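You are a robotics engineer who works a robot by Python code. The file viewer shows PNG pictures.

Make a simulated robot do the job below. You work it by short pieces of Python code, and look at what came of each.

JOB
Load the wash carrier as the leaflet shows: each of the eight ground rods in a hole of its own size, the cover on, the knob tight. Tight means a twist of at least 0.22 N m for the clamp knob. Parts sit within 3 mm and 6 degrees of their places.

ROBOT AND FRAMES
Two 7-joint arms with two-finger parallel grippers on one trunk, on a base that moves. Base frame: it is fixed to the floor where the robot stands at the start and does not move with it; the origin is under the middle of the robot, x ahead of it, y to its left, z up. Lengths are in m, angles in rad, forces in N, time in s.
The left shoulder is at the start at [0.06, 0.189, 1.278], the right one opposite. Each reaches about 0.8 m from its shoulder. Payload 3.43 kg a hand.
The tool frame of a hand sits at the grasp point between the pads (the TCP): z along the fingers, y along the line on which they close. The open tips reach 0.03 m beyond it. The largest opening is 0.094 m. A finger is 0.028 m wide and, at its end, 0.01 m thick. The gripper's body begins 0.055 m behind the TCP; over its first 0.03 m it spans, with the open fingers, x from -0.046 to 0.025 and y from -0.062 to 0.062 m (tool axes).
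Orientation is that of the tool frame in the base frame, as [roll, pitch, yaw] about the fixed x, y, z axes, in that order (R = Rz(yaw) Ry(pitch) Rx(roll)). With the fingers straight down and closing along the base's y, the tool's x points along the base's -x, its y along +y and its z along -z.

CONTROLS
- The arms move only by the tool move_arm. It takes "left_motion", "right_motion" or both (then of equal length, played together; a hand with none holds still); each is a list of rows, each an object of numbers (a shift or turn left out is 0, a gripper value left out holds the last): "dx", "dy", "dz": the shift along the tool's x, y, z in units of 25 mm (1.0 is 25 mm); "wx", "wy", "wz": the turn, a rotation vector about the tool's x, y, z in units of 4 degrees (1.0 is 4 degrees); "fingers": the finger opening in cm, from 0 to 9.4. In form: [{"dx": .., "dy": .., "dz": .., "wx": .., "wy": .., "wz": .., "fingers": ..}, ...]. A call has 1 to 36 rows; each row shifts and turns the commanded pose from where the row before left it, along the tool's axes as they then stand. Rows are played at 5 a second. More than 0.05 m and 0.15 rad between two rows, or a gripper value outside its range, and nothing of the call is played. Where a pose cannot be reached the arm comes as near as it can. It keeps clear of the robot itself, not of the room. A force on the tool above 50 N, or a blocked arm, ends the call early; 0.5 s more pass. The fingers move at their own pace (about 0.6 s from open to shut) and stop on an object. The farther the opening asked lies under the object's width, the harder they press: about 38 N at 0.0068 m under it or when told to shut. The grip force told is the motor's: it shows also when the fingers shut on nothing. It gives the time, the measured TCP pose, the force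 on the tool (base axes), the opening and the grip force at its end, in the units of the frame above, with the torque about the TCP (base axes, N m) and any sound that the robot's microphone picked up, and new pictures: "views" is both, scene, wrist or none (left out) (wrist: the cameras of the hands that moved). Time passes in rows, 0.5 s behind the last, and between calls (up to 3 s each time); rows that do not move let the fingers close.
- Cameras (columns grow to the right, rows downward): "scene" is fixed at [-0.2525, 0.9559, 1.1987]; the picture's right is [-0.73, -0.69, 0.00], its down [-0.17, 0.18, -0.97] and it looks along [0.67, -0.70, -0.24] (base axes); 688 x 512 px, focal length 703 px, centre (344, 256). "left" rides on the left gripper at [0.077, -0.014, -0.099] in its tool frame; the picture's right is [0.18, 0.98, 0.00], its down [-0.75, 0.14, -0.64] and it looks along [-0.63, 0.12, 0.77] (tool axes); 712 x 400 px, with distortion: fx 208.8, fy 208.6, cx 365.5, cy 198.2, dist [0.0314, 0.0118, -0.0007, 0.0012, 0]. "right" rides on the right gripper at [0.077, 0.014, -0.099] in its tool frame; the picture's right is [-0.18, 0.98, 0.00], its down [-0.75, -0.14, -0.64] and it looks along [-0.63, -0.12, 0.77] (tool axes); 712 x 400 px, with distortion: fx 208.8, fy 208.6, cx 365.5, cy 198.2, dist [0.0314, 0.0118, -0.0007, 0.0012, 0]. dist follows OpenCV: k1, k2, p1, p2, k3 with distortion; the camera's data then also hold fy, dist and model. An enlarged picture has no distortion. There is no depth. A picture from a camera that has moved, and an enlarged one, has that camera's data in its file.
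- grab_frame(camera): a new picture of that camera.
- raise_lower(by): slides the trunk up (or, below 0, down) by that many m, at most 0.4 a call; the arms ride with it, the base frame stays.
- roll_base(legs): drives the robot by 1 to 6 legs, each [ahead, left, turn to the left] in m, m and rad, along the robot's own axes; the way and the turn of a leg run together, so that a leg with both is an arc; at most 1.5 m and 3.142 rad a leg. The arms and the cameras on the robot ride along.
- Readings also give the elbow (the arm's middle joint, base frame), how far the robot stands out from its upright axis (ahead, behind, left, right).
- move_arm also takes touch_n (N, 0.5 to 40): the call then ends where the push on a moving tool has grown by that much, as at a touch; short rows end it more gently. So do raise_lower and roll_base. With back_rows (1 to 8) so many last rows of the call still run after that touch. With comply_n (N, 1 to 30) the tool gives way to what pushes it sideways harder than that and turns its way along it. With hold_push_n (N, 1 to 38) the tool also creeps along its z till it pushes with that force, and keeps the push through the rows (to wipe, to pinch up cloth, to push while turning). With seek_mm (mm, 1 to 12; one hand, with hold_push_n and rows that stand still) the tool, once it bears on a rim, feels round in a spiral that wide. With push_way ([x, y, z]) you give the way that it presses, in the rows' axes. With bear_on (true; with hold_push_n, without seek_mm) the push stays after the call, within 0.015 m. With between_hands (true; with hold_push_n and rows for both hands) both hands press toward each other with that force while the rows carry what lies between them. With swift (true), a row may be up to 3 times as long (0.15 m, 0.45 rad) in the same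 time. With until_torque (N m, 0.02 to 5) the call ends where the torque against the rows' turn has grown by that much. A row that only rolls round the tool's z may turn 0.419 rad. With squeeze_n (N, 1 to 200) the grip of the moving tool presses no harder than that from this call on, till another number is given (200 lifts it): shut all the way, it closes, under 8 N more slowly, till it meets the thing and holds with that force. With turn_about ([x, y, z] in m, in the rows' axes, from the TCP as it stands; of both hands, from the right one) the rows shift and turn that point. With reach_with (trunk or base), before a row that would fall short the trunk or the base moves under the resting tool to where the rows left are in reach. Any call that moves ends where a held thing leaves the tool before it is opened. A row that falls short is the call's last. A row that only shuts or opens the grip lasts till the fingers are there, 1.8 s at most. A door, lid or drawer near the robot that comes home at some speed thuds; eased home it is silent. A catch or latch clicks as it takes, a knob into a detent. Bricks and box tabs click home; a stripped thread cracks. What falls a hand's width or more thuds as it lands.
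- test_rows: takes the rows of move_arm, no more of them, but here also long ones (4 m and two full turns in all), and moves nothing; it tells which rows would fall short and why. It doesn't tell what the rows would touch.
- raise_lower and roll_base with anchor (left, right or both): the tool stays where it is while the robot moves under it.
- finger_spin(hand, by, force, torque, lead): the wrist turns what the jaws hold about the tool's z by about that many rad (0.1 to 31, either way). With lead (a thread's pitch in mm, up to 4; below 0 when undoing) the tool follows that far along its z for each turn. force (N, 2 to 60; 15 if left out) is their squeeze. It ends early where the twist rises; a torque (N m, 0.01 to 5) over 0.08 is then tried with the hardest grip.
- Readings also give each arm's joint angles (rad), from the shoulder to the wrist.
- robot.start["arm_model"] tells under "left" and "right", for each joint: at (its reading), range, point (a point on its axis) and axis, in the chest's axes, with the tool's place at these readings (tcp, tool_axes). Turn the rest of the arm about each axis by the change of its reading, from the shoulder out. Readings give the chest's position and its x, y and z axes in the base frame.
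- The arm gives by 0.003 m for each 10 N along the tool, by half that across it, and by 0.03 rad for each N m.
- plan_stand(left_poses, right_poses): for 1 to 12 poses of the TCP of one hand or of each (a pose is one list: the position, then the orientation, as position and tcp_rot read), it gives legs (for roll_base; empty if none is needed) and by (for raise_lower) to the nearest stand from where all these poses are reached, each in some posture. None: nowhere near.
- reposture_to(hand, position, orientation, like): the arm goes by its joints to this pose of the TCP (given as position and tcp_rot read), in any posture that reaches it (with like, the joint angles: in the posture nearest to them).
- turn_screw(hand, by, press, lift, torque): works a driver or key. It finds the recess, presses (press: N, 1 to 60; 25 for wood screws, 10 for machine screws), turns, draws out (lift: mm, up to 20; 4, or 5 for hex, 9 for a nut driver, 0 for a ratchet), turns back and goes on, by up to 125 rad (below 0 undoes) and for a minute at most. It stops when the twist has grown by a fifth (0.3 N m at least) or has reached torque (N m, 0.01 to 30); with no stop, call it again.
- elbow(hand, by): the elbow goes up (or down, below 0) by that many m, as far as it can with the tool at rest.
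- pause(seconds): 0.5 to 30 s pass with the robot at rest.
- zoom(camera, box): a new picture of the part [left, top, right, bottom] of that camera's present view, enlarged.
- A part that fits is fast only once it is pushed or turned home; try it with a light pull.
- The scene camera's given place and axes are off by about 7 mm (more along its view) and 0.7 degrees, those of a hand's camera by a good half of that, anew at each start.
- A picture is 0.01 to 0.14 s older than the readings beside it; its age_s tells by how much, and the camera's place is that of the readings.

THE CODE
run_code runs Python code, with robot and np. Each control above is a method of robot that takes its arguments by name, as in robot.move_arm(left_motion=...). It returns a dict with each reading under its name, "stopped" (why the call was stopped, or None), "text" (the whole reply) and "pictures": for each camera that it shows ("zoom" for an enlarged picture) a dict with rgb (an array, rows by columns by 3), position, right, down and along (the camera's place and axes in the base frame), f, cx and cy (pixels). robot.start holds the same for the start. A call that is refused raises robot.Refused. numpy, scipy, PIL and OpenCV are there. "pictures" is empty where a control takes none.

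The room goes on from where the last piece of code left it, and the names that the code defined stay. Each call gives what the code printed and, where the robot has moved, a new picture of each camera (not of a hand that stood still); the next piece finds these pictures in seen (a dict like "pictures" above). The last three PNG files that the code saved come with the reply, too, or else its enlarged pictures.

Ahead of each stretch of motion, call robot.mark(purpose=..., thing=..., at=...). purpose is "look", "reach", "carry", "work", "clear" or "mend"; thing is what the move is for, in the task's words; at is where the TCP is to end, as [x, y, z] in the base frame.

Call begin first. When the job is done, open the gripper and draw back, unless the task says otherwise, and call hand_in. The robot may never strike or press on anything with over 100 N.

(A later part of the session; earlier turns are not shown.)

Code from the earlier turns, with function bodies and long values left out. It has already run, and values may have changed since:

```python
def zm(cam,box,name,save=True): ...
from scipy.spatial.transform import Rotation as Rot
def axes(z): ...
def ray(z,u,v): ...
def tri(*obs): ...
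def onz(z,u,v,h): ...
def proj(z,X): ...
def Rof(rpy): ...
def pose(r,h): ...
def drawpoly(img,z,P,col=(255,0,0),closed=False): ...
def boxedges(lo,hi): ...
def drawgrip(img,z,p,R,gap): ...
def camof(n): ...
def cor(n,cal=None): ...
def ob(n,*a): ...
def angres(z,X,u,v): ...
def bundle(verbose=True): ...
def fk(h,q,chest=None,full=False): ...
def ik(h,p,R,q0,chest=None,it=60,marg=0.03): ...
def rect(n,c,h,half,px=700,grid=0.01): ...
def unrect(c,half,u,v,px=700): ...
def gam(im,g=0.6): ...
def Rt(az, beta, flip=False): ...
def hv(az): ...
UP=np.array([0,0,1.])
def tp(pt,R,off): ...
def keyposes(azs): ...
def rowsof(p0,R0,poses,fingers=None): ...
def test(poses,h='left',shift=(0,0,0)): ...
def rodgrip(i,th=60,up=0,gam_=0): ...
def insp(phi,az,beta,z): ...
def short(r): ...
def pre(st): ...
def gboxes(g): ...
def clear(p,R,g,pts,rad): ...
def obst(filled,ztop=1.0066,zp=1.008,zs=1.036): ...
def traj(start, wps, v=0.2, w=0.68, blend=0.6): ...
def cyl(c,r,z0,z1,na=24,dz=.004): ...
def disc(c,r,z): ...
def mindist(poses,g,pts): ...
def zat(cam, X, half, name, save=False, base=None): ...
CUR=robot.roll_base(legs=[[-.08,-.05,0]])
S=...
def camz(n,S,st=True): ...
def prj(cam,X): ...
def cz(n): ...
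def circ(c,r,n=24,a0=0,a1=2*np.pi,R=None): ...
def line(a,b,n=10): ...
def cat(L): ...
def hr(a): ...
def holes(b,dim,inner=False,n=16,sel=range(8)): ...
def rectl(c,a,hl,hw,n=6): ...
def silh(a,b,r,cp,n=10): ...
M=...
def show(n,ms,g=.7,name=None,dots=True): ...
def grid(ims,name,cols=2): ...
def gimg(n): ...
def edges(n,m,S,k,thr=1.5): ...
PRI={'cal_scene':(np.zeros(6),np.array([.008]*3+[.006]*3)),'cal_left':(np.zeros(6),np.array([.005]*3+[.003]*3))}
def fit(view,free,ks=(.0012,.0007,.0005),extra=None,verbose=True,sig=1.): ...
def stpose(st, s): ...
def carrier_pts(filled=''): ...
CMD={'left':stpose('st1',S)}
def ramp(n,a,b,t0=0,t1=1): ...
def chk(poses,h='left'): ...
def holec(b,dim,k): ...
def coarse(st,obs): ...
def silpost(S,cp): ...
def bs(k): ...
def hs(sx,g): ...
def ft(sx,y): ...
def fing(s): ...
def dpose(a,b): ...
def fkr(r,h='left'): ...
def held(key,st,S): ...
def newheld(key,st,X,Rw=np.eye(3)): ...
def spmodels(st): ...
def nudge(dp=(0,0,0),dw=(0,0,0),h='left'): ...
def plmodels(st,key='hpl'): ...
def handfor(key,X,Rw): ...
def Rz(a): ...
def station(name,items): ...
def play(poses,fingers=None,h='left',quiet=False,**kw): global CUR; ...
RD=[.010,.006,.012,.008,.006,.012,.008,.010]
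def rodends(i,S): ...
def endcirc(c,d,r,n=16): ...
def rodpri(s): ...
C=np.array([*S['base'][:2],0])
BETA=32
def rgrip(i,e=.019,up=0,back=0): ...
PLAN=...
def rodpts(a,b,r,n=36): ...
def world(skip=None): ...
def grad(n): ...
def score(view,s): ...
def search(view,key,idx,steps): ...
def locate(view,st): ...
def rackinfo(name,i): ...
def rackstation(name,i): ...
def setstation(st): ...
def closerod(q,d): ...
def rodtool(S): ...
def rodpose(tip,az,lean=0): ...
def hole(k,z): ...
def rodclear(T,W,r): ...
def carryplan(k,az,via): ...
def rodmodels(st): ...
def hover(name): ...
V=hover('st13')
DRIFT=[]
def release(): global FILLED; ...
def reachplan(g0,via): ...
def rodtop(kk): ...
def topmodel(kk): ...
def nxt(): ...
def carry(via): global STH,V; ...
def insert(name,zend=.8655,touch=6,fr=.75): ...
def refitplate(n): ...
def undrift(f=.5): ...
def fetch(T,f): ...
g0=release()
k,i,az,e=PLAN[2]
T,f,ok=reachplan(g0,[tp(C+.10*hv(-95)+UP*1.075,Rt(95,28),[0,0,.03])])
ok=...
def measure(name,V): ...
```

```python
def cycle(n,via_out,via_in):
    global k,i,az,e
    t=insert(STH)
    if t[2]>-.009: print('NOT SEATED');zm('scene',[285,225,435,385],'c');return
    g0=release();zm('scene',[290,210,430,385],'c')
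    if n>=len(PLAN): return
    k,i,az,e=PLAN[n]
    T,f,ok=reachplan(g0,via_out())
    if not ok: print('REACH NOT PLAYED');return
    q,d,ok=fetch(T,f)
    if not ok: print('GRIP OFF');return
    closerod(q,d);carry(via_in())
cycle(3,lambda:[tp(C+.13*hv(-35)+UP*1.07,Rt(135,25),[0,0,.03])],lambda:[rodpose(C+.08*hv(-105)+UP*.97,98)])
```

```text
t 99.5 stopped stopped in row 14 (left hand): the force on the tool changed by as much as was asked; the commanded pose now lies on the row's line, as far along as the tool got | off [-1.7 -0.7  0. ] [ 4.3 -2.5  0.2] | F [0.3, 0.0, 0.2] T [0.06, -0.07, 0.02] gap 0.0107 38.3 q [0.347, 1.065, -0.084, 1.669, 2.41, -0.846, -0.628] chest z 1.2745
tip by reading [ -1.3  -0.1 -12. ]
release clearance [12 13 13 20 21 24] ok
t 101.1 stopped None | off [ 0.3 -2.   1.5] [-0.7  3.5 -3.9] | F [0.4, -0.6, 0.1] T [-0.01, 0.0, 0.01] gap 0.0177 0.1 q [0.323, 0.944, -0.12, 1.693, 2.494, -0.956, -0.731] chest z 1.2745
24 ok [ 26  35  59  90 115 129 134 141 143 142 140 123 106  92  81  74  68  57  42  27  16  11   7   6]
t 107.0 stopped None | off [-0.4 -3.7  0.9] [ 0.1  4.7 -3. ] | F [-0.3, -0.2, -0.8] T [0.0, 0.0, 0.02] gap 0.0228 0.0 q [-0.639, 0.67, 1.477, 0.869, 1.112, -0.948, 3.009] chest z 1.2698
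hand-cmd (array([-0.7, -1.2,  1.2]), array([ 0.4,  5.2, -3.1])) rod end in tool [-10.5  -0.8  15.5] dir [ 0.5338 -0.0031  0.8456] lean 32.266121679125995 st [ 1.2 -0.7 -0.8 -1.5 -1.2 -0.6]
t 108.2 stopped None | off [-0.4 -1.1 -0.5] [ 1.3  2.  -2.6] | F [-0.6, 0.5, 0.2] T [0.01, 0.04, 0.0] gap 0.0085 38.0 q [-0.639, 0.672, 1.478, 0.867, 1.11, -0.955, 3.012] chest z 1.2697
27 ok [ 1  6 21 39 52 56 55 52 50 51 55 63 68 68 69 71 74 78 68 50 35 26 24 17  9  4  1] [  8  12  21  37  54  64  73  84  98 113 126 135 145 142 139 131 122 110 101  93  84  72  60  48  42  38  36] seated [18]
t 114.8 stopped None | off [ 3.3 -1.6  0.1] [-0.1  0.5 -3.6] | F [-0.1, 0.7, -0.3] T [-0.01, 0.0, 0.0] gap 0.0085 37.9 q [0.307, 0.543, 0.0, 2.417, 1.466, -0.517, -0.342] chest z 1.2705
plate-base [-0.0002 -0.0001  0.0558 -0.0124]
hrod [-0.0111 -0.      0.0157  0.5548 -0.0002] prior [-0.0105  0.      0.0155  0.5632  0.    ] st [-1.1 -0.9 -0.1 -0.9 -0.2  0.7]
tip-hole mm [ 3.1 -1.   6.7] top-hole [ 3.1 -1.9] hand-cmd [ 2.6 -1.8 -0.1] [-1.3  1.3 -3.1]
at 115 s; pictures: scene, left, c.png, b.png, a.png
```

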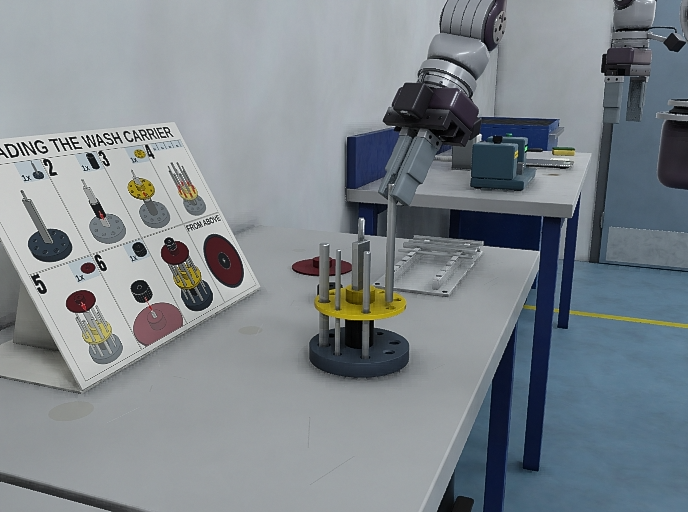

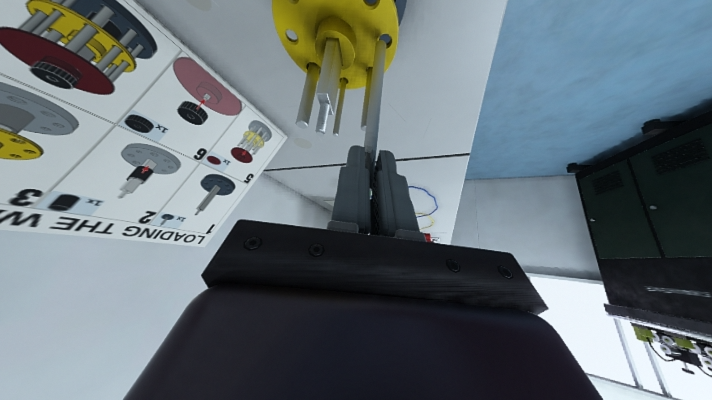

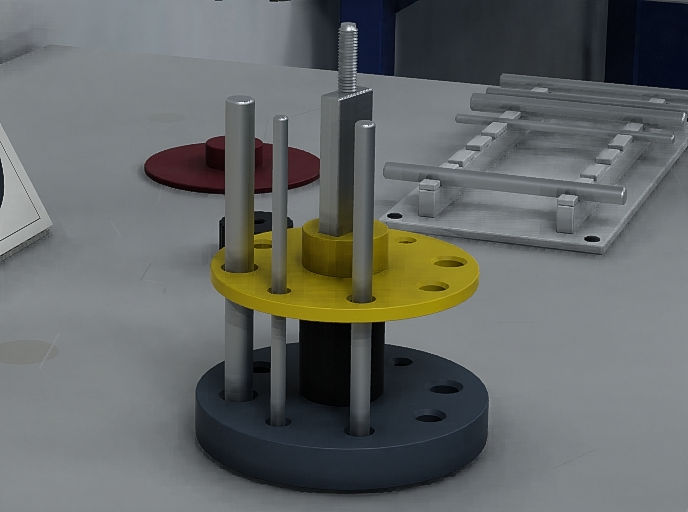

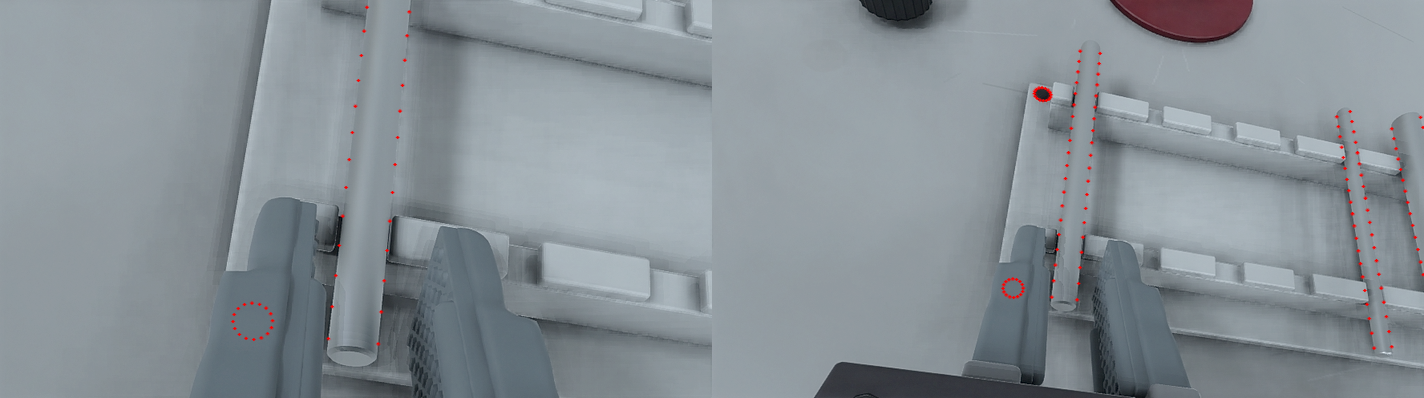

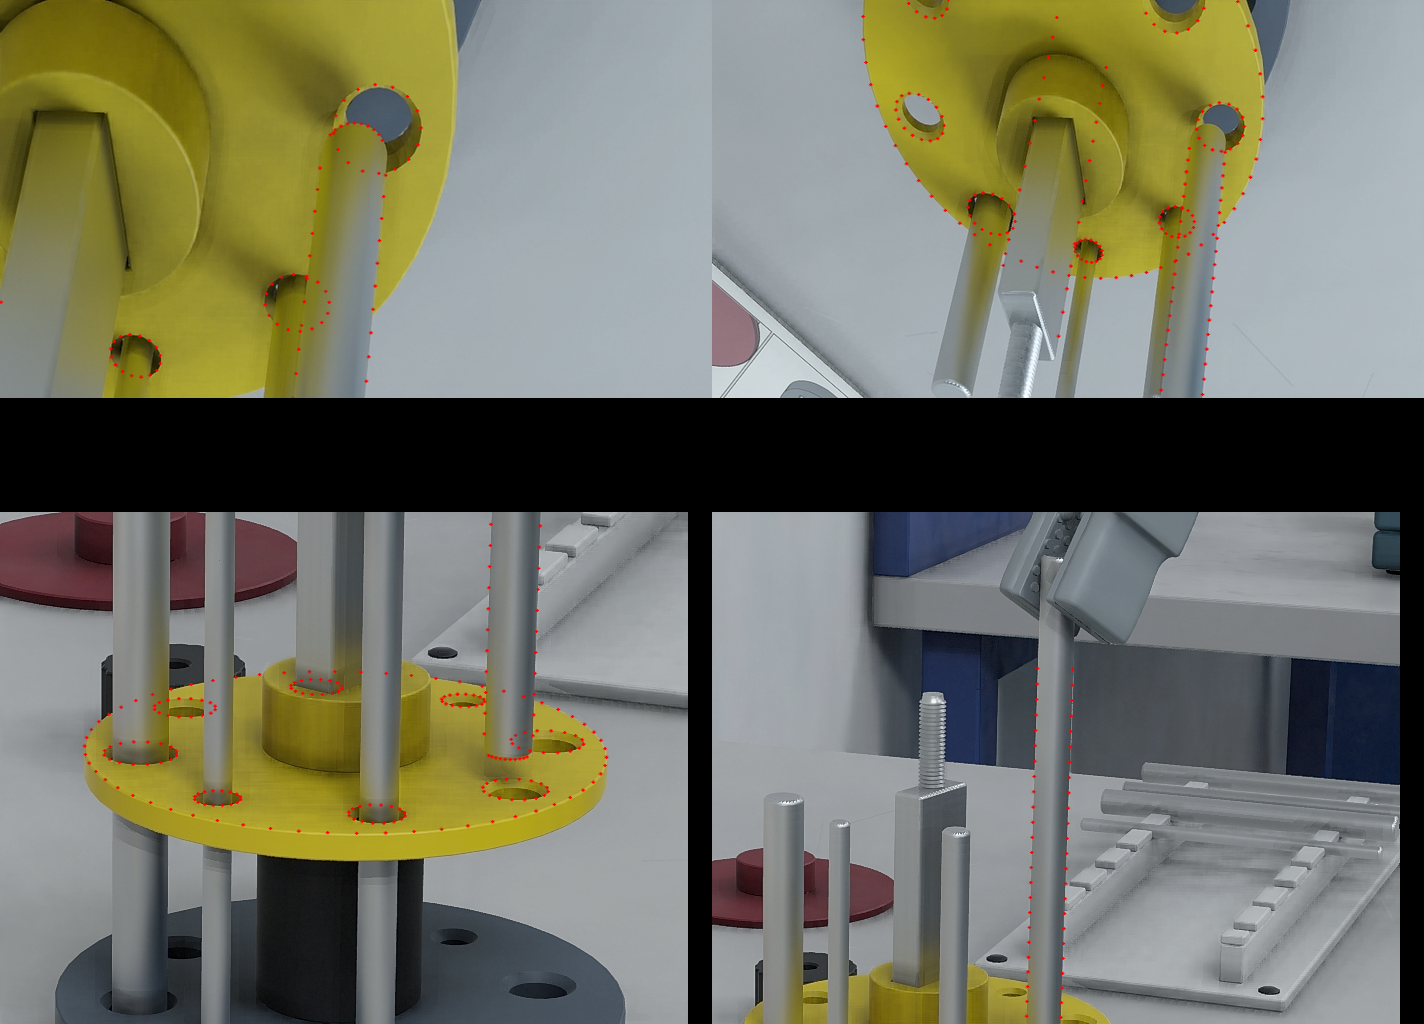

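```python
cycle(4,lambda:[tp(C+.12*hv(-90)+UP*1.07,Rt(100,26),[0,0,.03])],lambda:[rodpose(C+.11*hv(-35)+UP*.97,128)])
```

```text
t 119.1 stopped stopped in row 14 (left hand): the force on the tool changed by as much as was asked; the commanded pose now lies on the row's line, as far along as the tool got | off [-1.6 -0.2  0. ] [ 0.1 -0.7  2.8] | F [1.4, 0.2, -1.3] T [-0.02, -0.14, -0.05] gap 0.0085 38.5 q [0.325, 0.698, 0.18, 2.288, 1.122, -0.564, 0.045] chest z 1.2643
tip by reading [ -1.5  -0.2 -12. ]
release clearance [18 18 19 22 26 30] ok
t 120.8 stopped None | off [-1.5  0.4 -0.2] [-1.8 -0.4  1.8] | F [0.1, 0.0, -0.6] T [0.02, 0.02, -0.01] gap 0.0157 0.1 q [0.283, 0.539, 0.051, 2.417, 1.421, -0.518, -0.253] chest z 1.2644
27 ok [ 32  39  61  91 120 146 168 170 152 139 132 125 117 109 102  87  75  68  66  61  48  33  19  11  10   7   6]
t 127.3 stopped None | off [-1.   0.3  2.1] [ 1.1 -0.3 -2.6] | F [0.3, -0.1, -1.1] T [0.02, -0.04, 0.02] gap 0.0232 0.1 q [-0.887, 1.604, 0.243, 0.553, 1.791, -0.988, 2.255] chest z 1.2728
hand-cmd (array([-2.6,  1.9,  2.7]), array([ 1.1,  0.9, -0.8])) rod end in tool [-11.5   2.8  16.7] dir [ 0.5303 -0.0008  0.8478] lean 32.025645210933405 st [ 1.6 -0.2  1.1 -1.9 -1.4 -1.1]
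t 127.7 stopped None | off [-0.5 -0.3  1. ] [ 1.8 -0.1 -0.7] | F [1.2, 0.3, 1.9] T [0.03, -0.01, 0.0] gap 0.0088 37.8 q [-0.888, 1.628, 0.218, 0.534, 1.805, -0.995, 2.232] chest z 1.2728
25 ok [ 1  5 20 37 47 47 41 40 41 50 49 47 45 45 61 63 72 90 67 38 24 17  9  4  2] [  8  12  21  34  50  59  64  78  90 100 111 122 134 148 162 179 162 139 114  89  70  54  45  41  39] seated [19]
t 133.9 stopped None | off [-0.6 -3.   0.1] [-0.2  0.5  0.5] | F [-0.3, -0.1, 0.1] T [-0.01, -0.03, 0.0] gap 0.0087 37.5 q [0.25, 0.785, 0.042, 1.71, 2.438, -0.906, -0.77] chest z 1.2729
plate-base [-0.0002  0.0002  0.0558 -0.0052]
hrod [-0.0121 -0.      0.0168  0.5521  0.0008] prior [-0.0115  0.      0.0167  0.559   0.    ] st [-0.5 -0.1  0.  -0.4 -0.1  0.9]
tip-hole mm [-1.4 -2.6  6.3] top-hole [-0.8 -3.2] hand-cmd [-0.6 -3.1 -0.6] [-0.8  0.4  0.7]
at 134 s; pictures: scene, left, c.png, b.png, a.png
```

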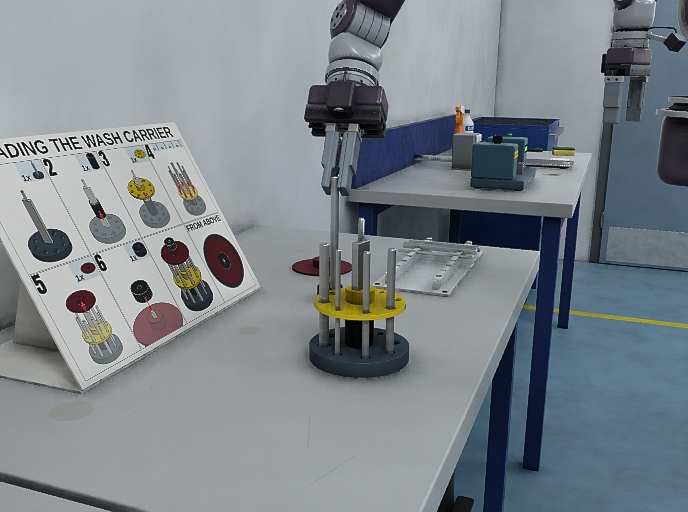

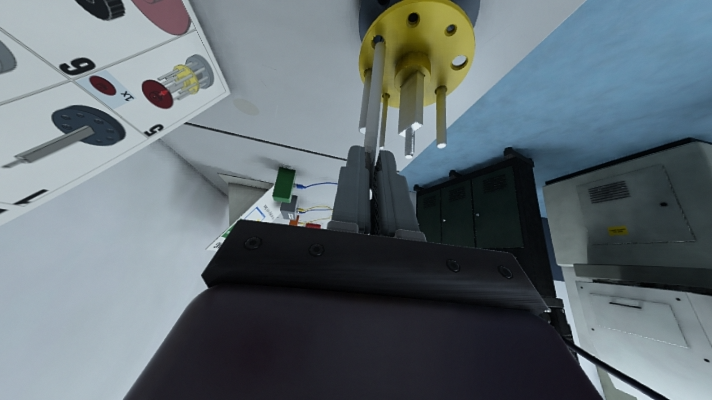

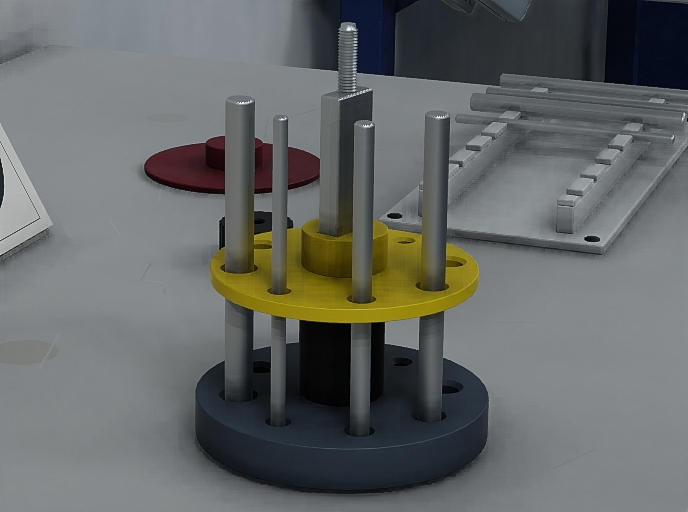

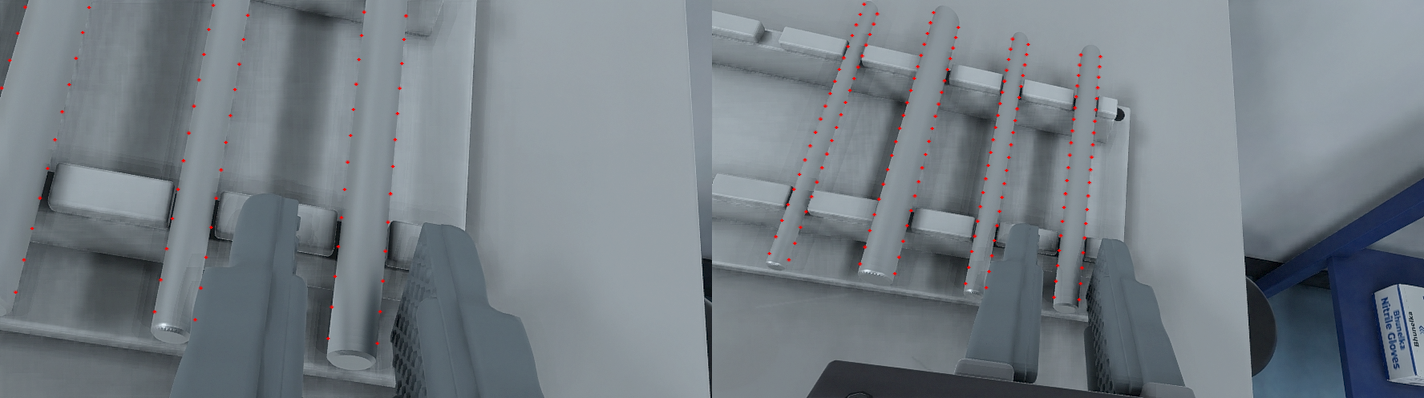

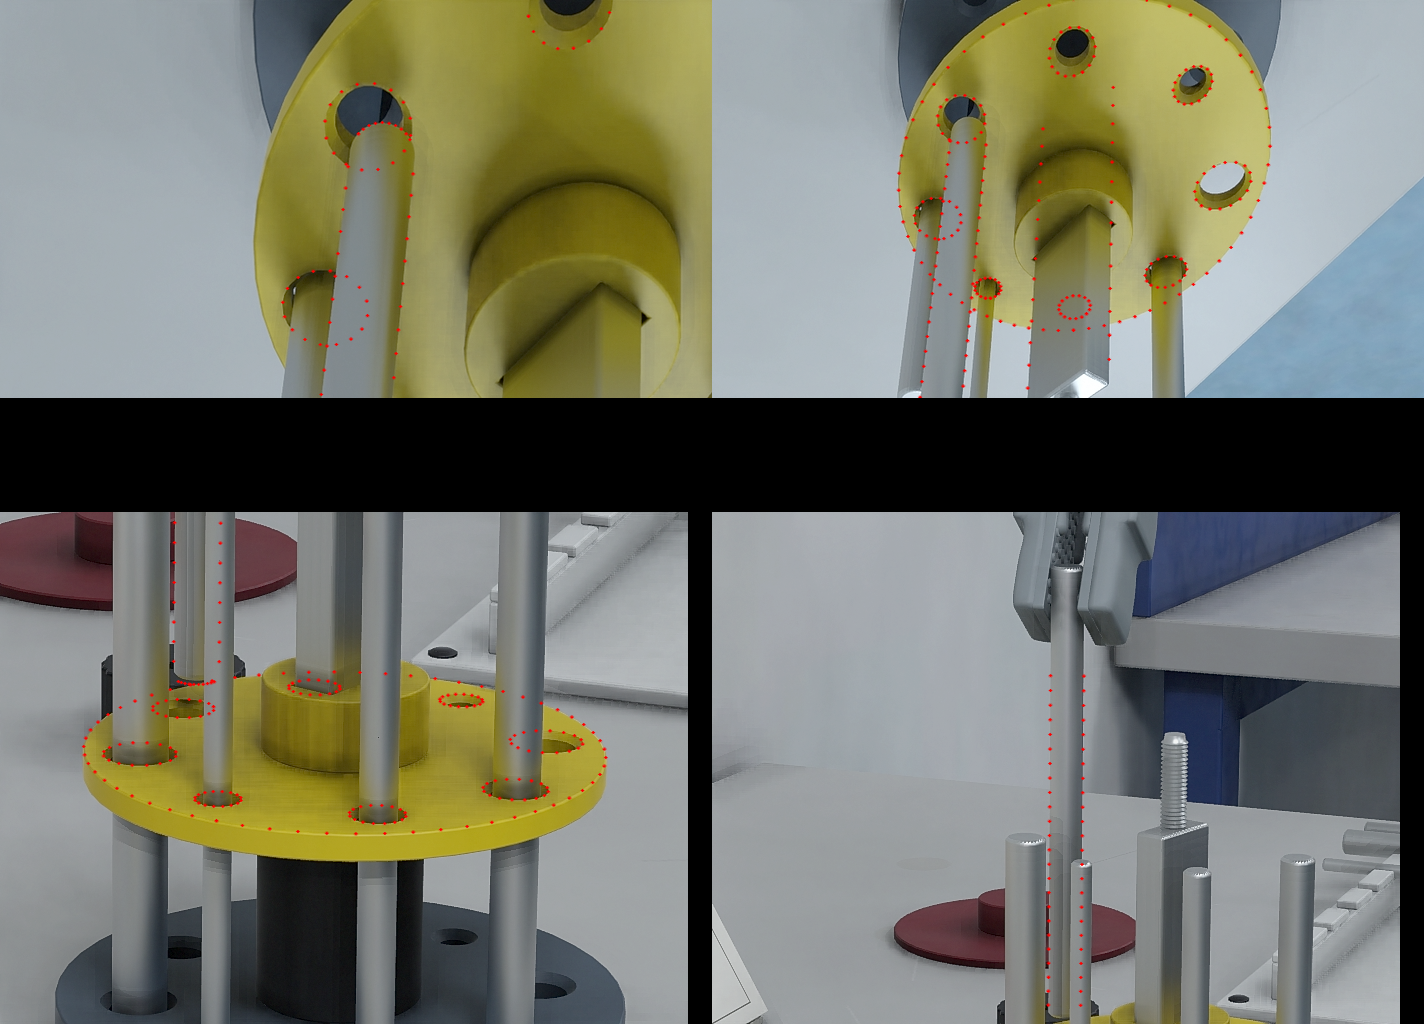

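```python
cycle(5,lambda:[tp(C+.15*hv(-45)+UP*1.06,Rt(130,22),[0,0,.03])],lambda:[rodpose(C+.11*hv(-88)+UP*.97,126)])
```

```text
t 137.9 stopped None | off [0.6 0.1 1.5] [1.  2.1 2.5] | F [-1.4, 0.8, 1.7] T [0.11, 0.08, 0.01] gap 0.0087 37.9 q [0.258, 0.948, 0.103, 1.62, 2.356, -0.801, -0.654] chest z 1.273
tip by reading [  0.3   0.3 -12.5]
release clearance [19 19 19 22 27 32] ok
t 139.8 stopped None | off [-0.4  0.3  1.9] [ 1.5  1.2 -2.1] | F [-0.4, 0.7, -0.4] T [0.0, 0.0, 0.02] gap 0.0157 0.0 q [0.234, 0.822, 0.063, 1.669, 2.44, -0.894, -0.749] chest z 1.2729
24 ok [ 37  53  77 106 132 154 162 147 133 118 109 100  92  85  78  70  65  52  35  20  11  10   8   7]
t 145.6 stopped None | off [-1.2 -1.9  1.9] [ 0.4 -1.7 -3.7] | F [0.5, -0.8, 0.8] T [0.01, 0.01, -0.03] gap 0.0246 0.0 q [-0.845, 1.197, 0.852, 0.546, 1.623, -0.935, 2.487] chest z 1.2739
hand-cmd (array([-2.4,  0.4,  1.9]), array([ 0.4, -0.4, -2.9])) rod end in tool [-10.6   1.3  16.6] dir [ 0.5295 -0.0029  0.8483] lean 31.97064147444628 st [ 1.3 -0.1 -0.  -1.8 -0.4 -0.6]
t 146.1 stopped None | off [ 0.1 -1.6  1.1] [1.7 2.2 0.3] | F [-0.8, -0.4, 0.0] T [0.02, -0.05, -0.01] gap 0.011 37.5 q [-0.845, 1.204, 0.843, 0.543, 1.628, -0.935, 2.478] chest z 1.2739
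25 ok [ 1  6 21 37 50 48 46 45 41 39 37 38 43 55 69 74 81 89 63 37 23 16  8  3  1] [  9  13  22  37  53  63  73  84  94 104 114 125 136 148 165 175 154 133 111  88  69  54  44  40  38] seated [13]
t 152.1 stopped None | off [ 0.9 -0.1 -0.4] [-5.   2.6  0.2] | F [-0.4, 0.2, -1.2] T [0.0, -0.02, -0.02] gap 0.0109 38.3 q [0.206, 0.592, 0.155, 1.99, 2.344, -0.773, -0.572] chest z 1.2738
plate-base [ 0.0001  0.      0.0559 -0.0009]
hrod [-0.0109  0.      0.017   0.5513  0.0001] prior [-0.0106  0.      0.0166  0.558   0.    ] st [ 0.8  0.5  0.6 -1.7 -0.8 -0.5]
tip-hole mm [1.1 1.5 5.2] top-hole [1.9 1.3] hand-cmd [ 2.6  0.7 -1.1] [-4.1  1.9 -0.6]
at 152 s; pictures: scene, left, c.png, b.png, a.png
```

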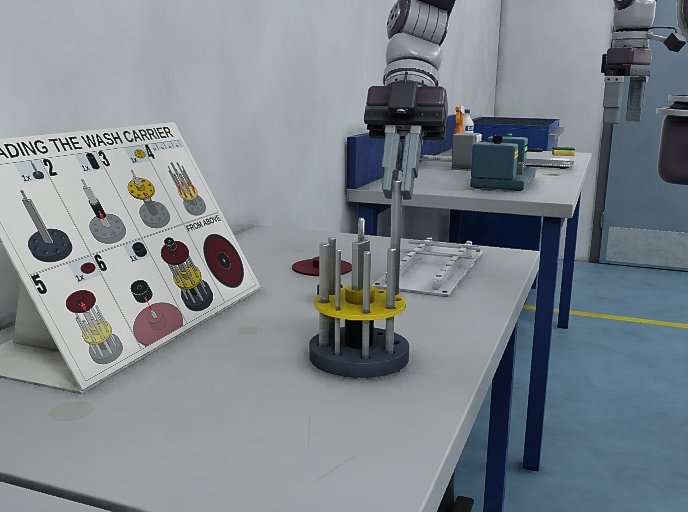

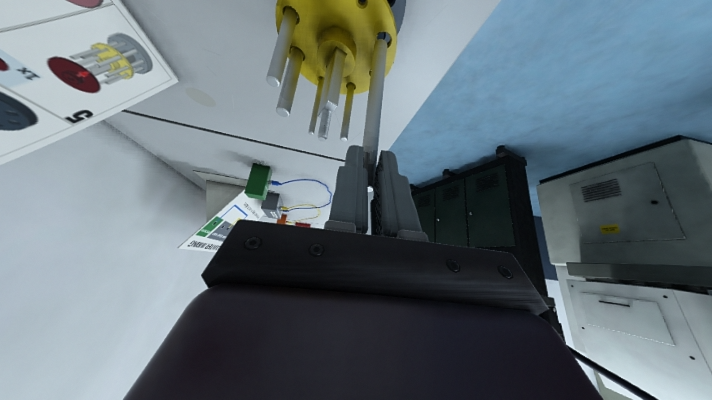

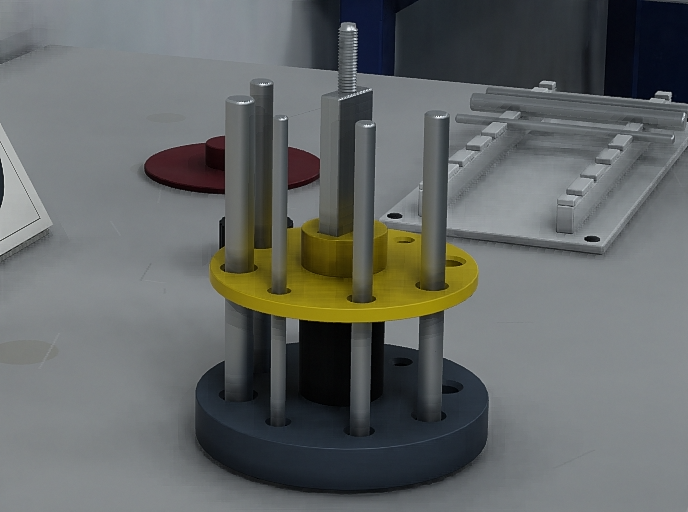

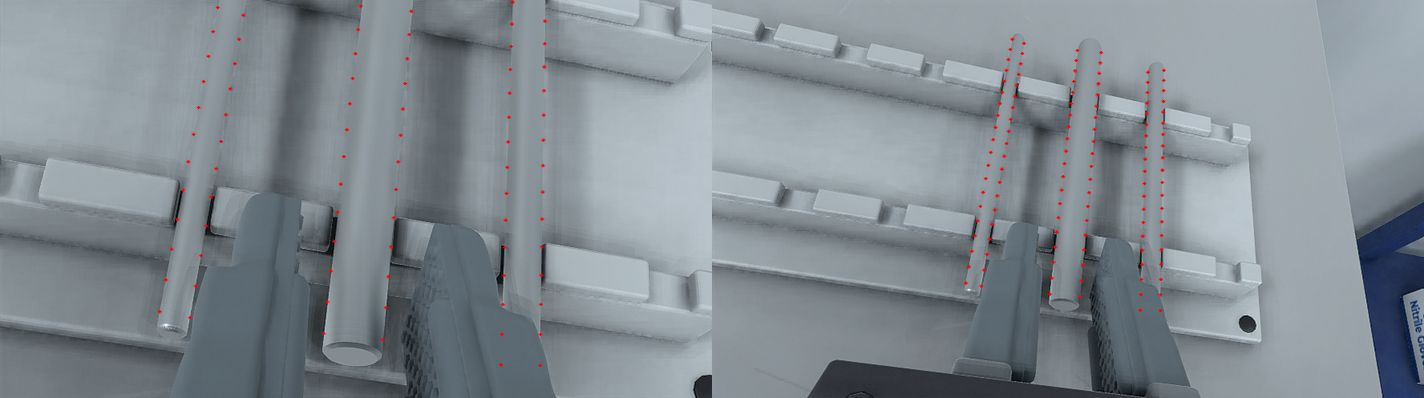

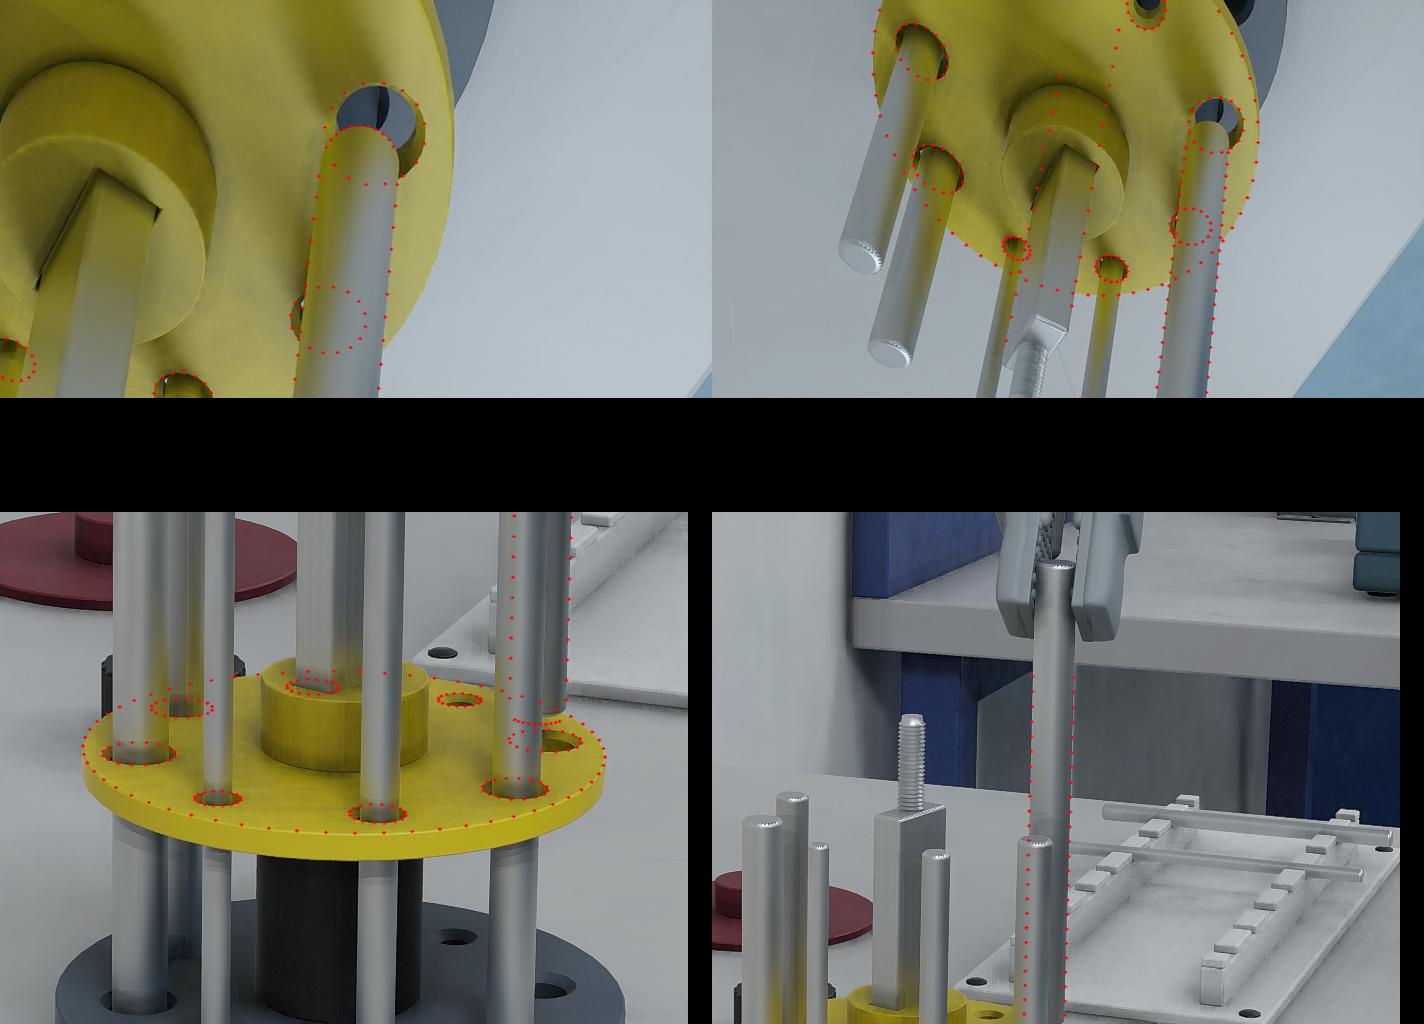

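```python
def measure(name,V):
    n=list(V);hs_,ht_,hu_='hs'+name,'ht'+name,'hu'+name
    def top(S,cp):
        p,R=stpose(name,S);a,b,d=rodtool(S);a=p+R@a;w=a-cp;w[2]=0;w/=np.linalg.norm(w);return circ(a,RD[i]/2-.0007,10,-.9,.9,R=np.array([w,np.cross(UP,w),UP]).T)
    M[hu_]=top;V[n[4]]=[hs_,hu_]
    V[n[1]]=['qrim','qholes','postv',hs_];refitplate(n[3])
    locate({n[0]:['qholes','qrim'],n[1]:['qrim','qholes','postv']},name)
    S['hrod']=PRI['hrod'][0].copy();d=rodtool(S)[2];x0=S['hrod'].copy()
    ts=np.arange(-.003,.0031,.0002);sc=[score({n[3]:[ht_],n[4]:[hu_]},{**S,'hrod':x0+np.r_[t*d,0,0]}) for t in ts];t=ts[np.argmax(sc)];print('along',t)
    S['hrod']=x0+np.r_[t*d,0,0];PRI['hrod']=(S['hrod'].copy(),PRI['hrod'][1])
    search({x:[hs_] for x in (n[0],n[1],n[2])},'hrod',[4],[np.arange(-.009,.01,.0015)])
    search({n[0]:[ht_]},'hrod',[3],[np.arange(-.02,.021,.001)])
    fit(V,[name,'hrod'],ks=(.0005,.0004),verbose=False)
    p,R=stpose(name,S);a,b,d=rodtool(S);a,b=p+R@a,p+R@b
    print('hrod',S['hrod'],'prior',PRI['hrod'][0],'st',np.round(S[name]*1000,1))
    print('tip-hole mm',np.round(1000*(b-hole(k,S['pl2'][2])),1),'top-hole',np.round(1000*(a-hole(k,0))[:2],1),'hand-cmd',*dpose((p,R),CMD['left']))
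    grid([show(x,V[x]) for x in (n[0],n[1],n[3],n[4])],'a')
    return a,b
a,b=measure(STH,V)
```

```text
plate-base [ 0.0002  0.      0.0559 -0.0008]
along 0.0006000000000000016
hrod [-0.0108  0.      0.0173  0.5508  0.0002] prior [-0.0103  0.      0.0171  0.558   0.    ] st [ 0.8  0.6  0.6 -1.7 -0.8 -0.6]
tip-hole mm [1.  1.6 5. ] top-hole [1.8 1.4] hand-cmd [ 2.6  0.7 -1.1] [-4.1  1.9 -0.5]
at 152 s; pictures: a.png
```

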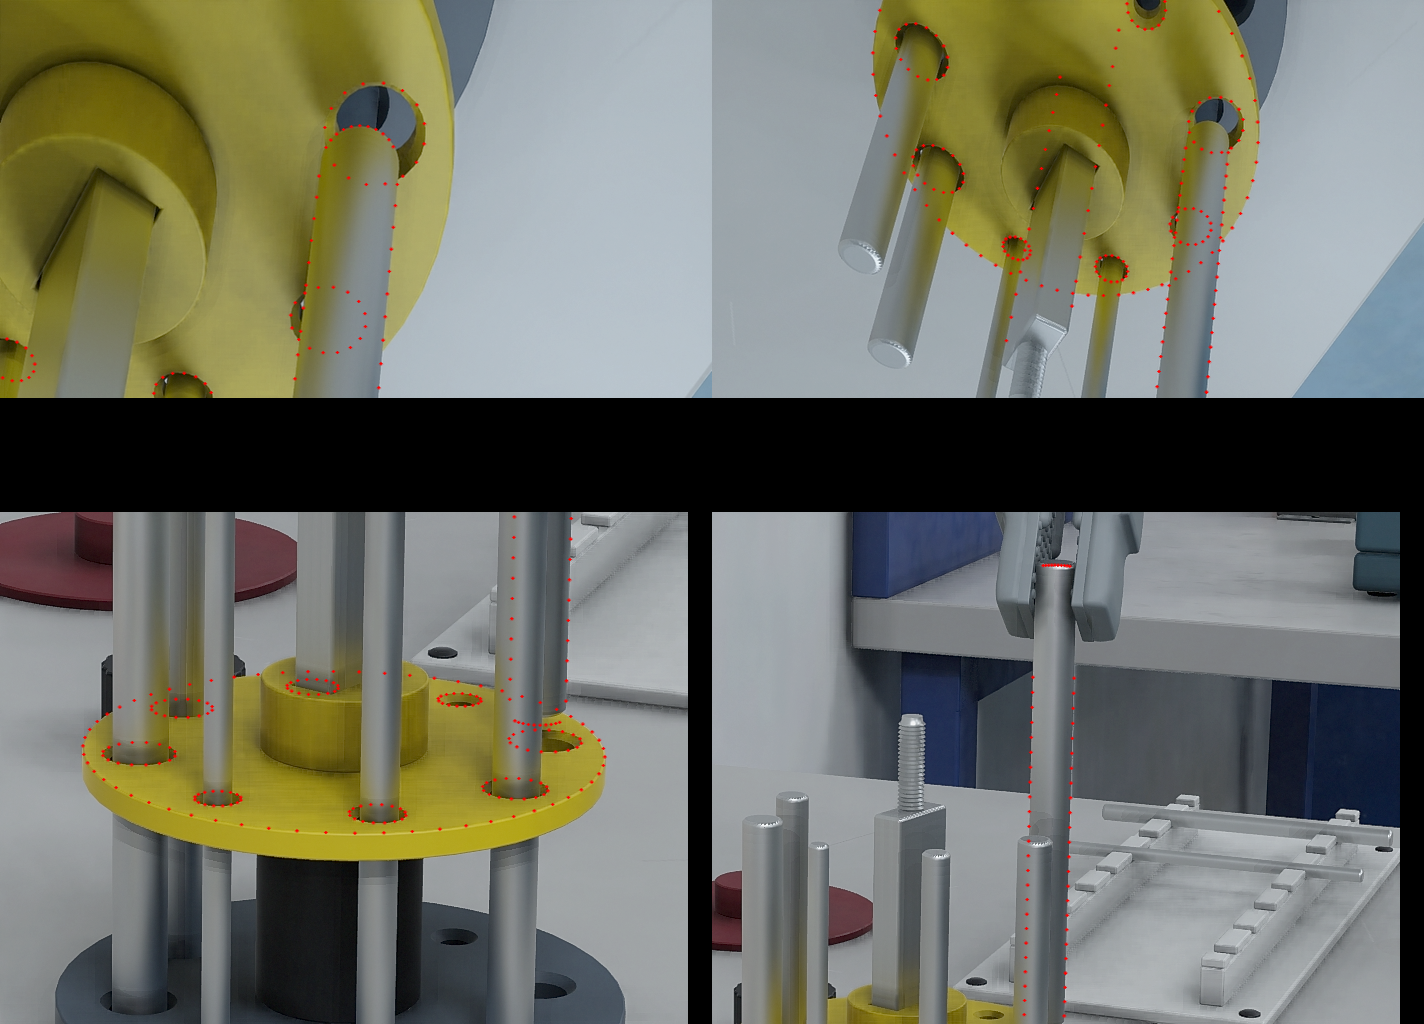

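```python
d=rodtool(S)[2];S['hrod'][:3]-=.0016*d
search({list(V)[0]:['ht'+STH]},'hrod',[3],[np.arange(-.005,.016,.0005)])
p,R=stpose(STH,S);a,b,d=rodtool(S);print(S['hrod'],np.round(1000*(p+R@b-hole(k,S['pl2'][2])),1))
cycle(6,lambda:[tp(C+.15*hv(-85)+UP*1.06,Rt(130,20),[0,0,.03])],lambda:[rodpose(C+.12*hv(-55)+UP*.97,120)])
```

```text
[-0.0117  0.      0.0159  0.5588  0.0002] [1.6 0.7 6.6]
t 156.4 stopped stopped in row 14 (left hand): the force on the tool changed by as much as was asked; the commanded pose now lies on the row's line, as far along as the tool got | off [-1.5 -0.4  0. ] [ 0.7 -2.9 -0.7] | F [0.1, -0.1, -0.6] T [-0.02, -0.02, 0.05] gap 0.0109 38.2 q [0.201, 0.754, 0.257, 1.901, 2.183, -0.661, -0.354] chest z 1.2738
tip by reading [ -1.   -0.3 -11.4]
release clearance [12 12 13 20 27 32] ok
t 158.2 stopped None | off [-2.7 -1.5 -0.3] [ 0.7 -4.9 -0.8] | F [0.0, 1.5, -1.4] T [0.03, 0.0, -0.03] gap 0.0177 0.1 q [0.166, 0.618, 0.183, 1.972, 2.332, -0.756, -0.508] chest z 1.2738
24 ok [ 38  54  75 102 129 155 157 141 132 124 115 106  98  84  75  71  66  56  40  25  15  10   7   5]
t 163.5 stopped None | off [ 0.1 -1.7  0.5] [0.4 2.6 0.3] | F [-0.6, -0.2, 0.2] T [0.01, 0.03, 0.01] gap 0.0209 0.1 q [-0.866, 1.389, 0.705, 0.335, 1.761, -0.969, 2.285] chest z 1.2745
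hand-cmd (array([-1.4,  0.7,  0.2]), array([-0.1,  2.3,  1.4])) rod end in tool [-9.7  1.2 14.8] dir [0.5318 0.0014 0.8469] lean 32.12420921039361 st [ 0.4 -1.8  0.2 -2.3 -1.3 -1.8]
t 165.1 stopped None | off [ 0.8 -0.8  0.2] [2.8 3.2 0.3] | F [-0.4, -1.5, 0.3] T [-0.03, -0.03, -0.03] gap 0.0067 38.0 q [-0.864, 1.388, 0.705, 0.337, 1.759, -0.965, 2.283] chest z 1.2745
25 ok [ 0  6 22 39 52 55 52 45 46 47 44 41 41 42 53 76 82 90 83 50 28 18 10  5  2] [  7  11  20  36  52  63  69  79  89  98 109 119 131 143 157 176 167 148 127 100  77  59  48  43  41] seated [11]
t 171.0 stopped None | off [-1.5 -1.8  0.3] [ 0.5 -0.4  4.4] | F [-0.1, -0.4, -0.6] T [-0.03, -0.01, -0.02] gap 0.0067 38.6 q [0.178, 0.579, 0.311, 1.723, 2.34, -0.815, -0.75] chest z 1.2735
plate-base [-0.0001 -0.0001  0.0559  0.0054]
along -0.0009999999999999992
hrod [-0.0101  0.0001  0.0141  0.5567 -0.0001] prior [-0.0102  0.      0.014   0.5607  0.    ] st [-1.1 -0.8 -1.4 -0.3 -0.4  0.5]
tip-hole mm [-0.9 -0.4  7.5] top-hole [-0.8 -0.9] hand-cmd [-0.7 -0.7  0. ] [-0.4 -0.4  4.7]
at 171 s; pictures: scene, left, c.png, b.png, a.png
```

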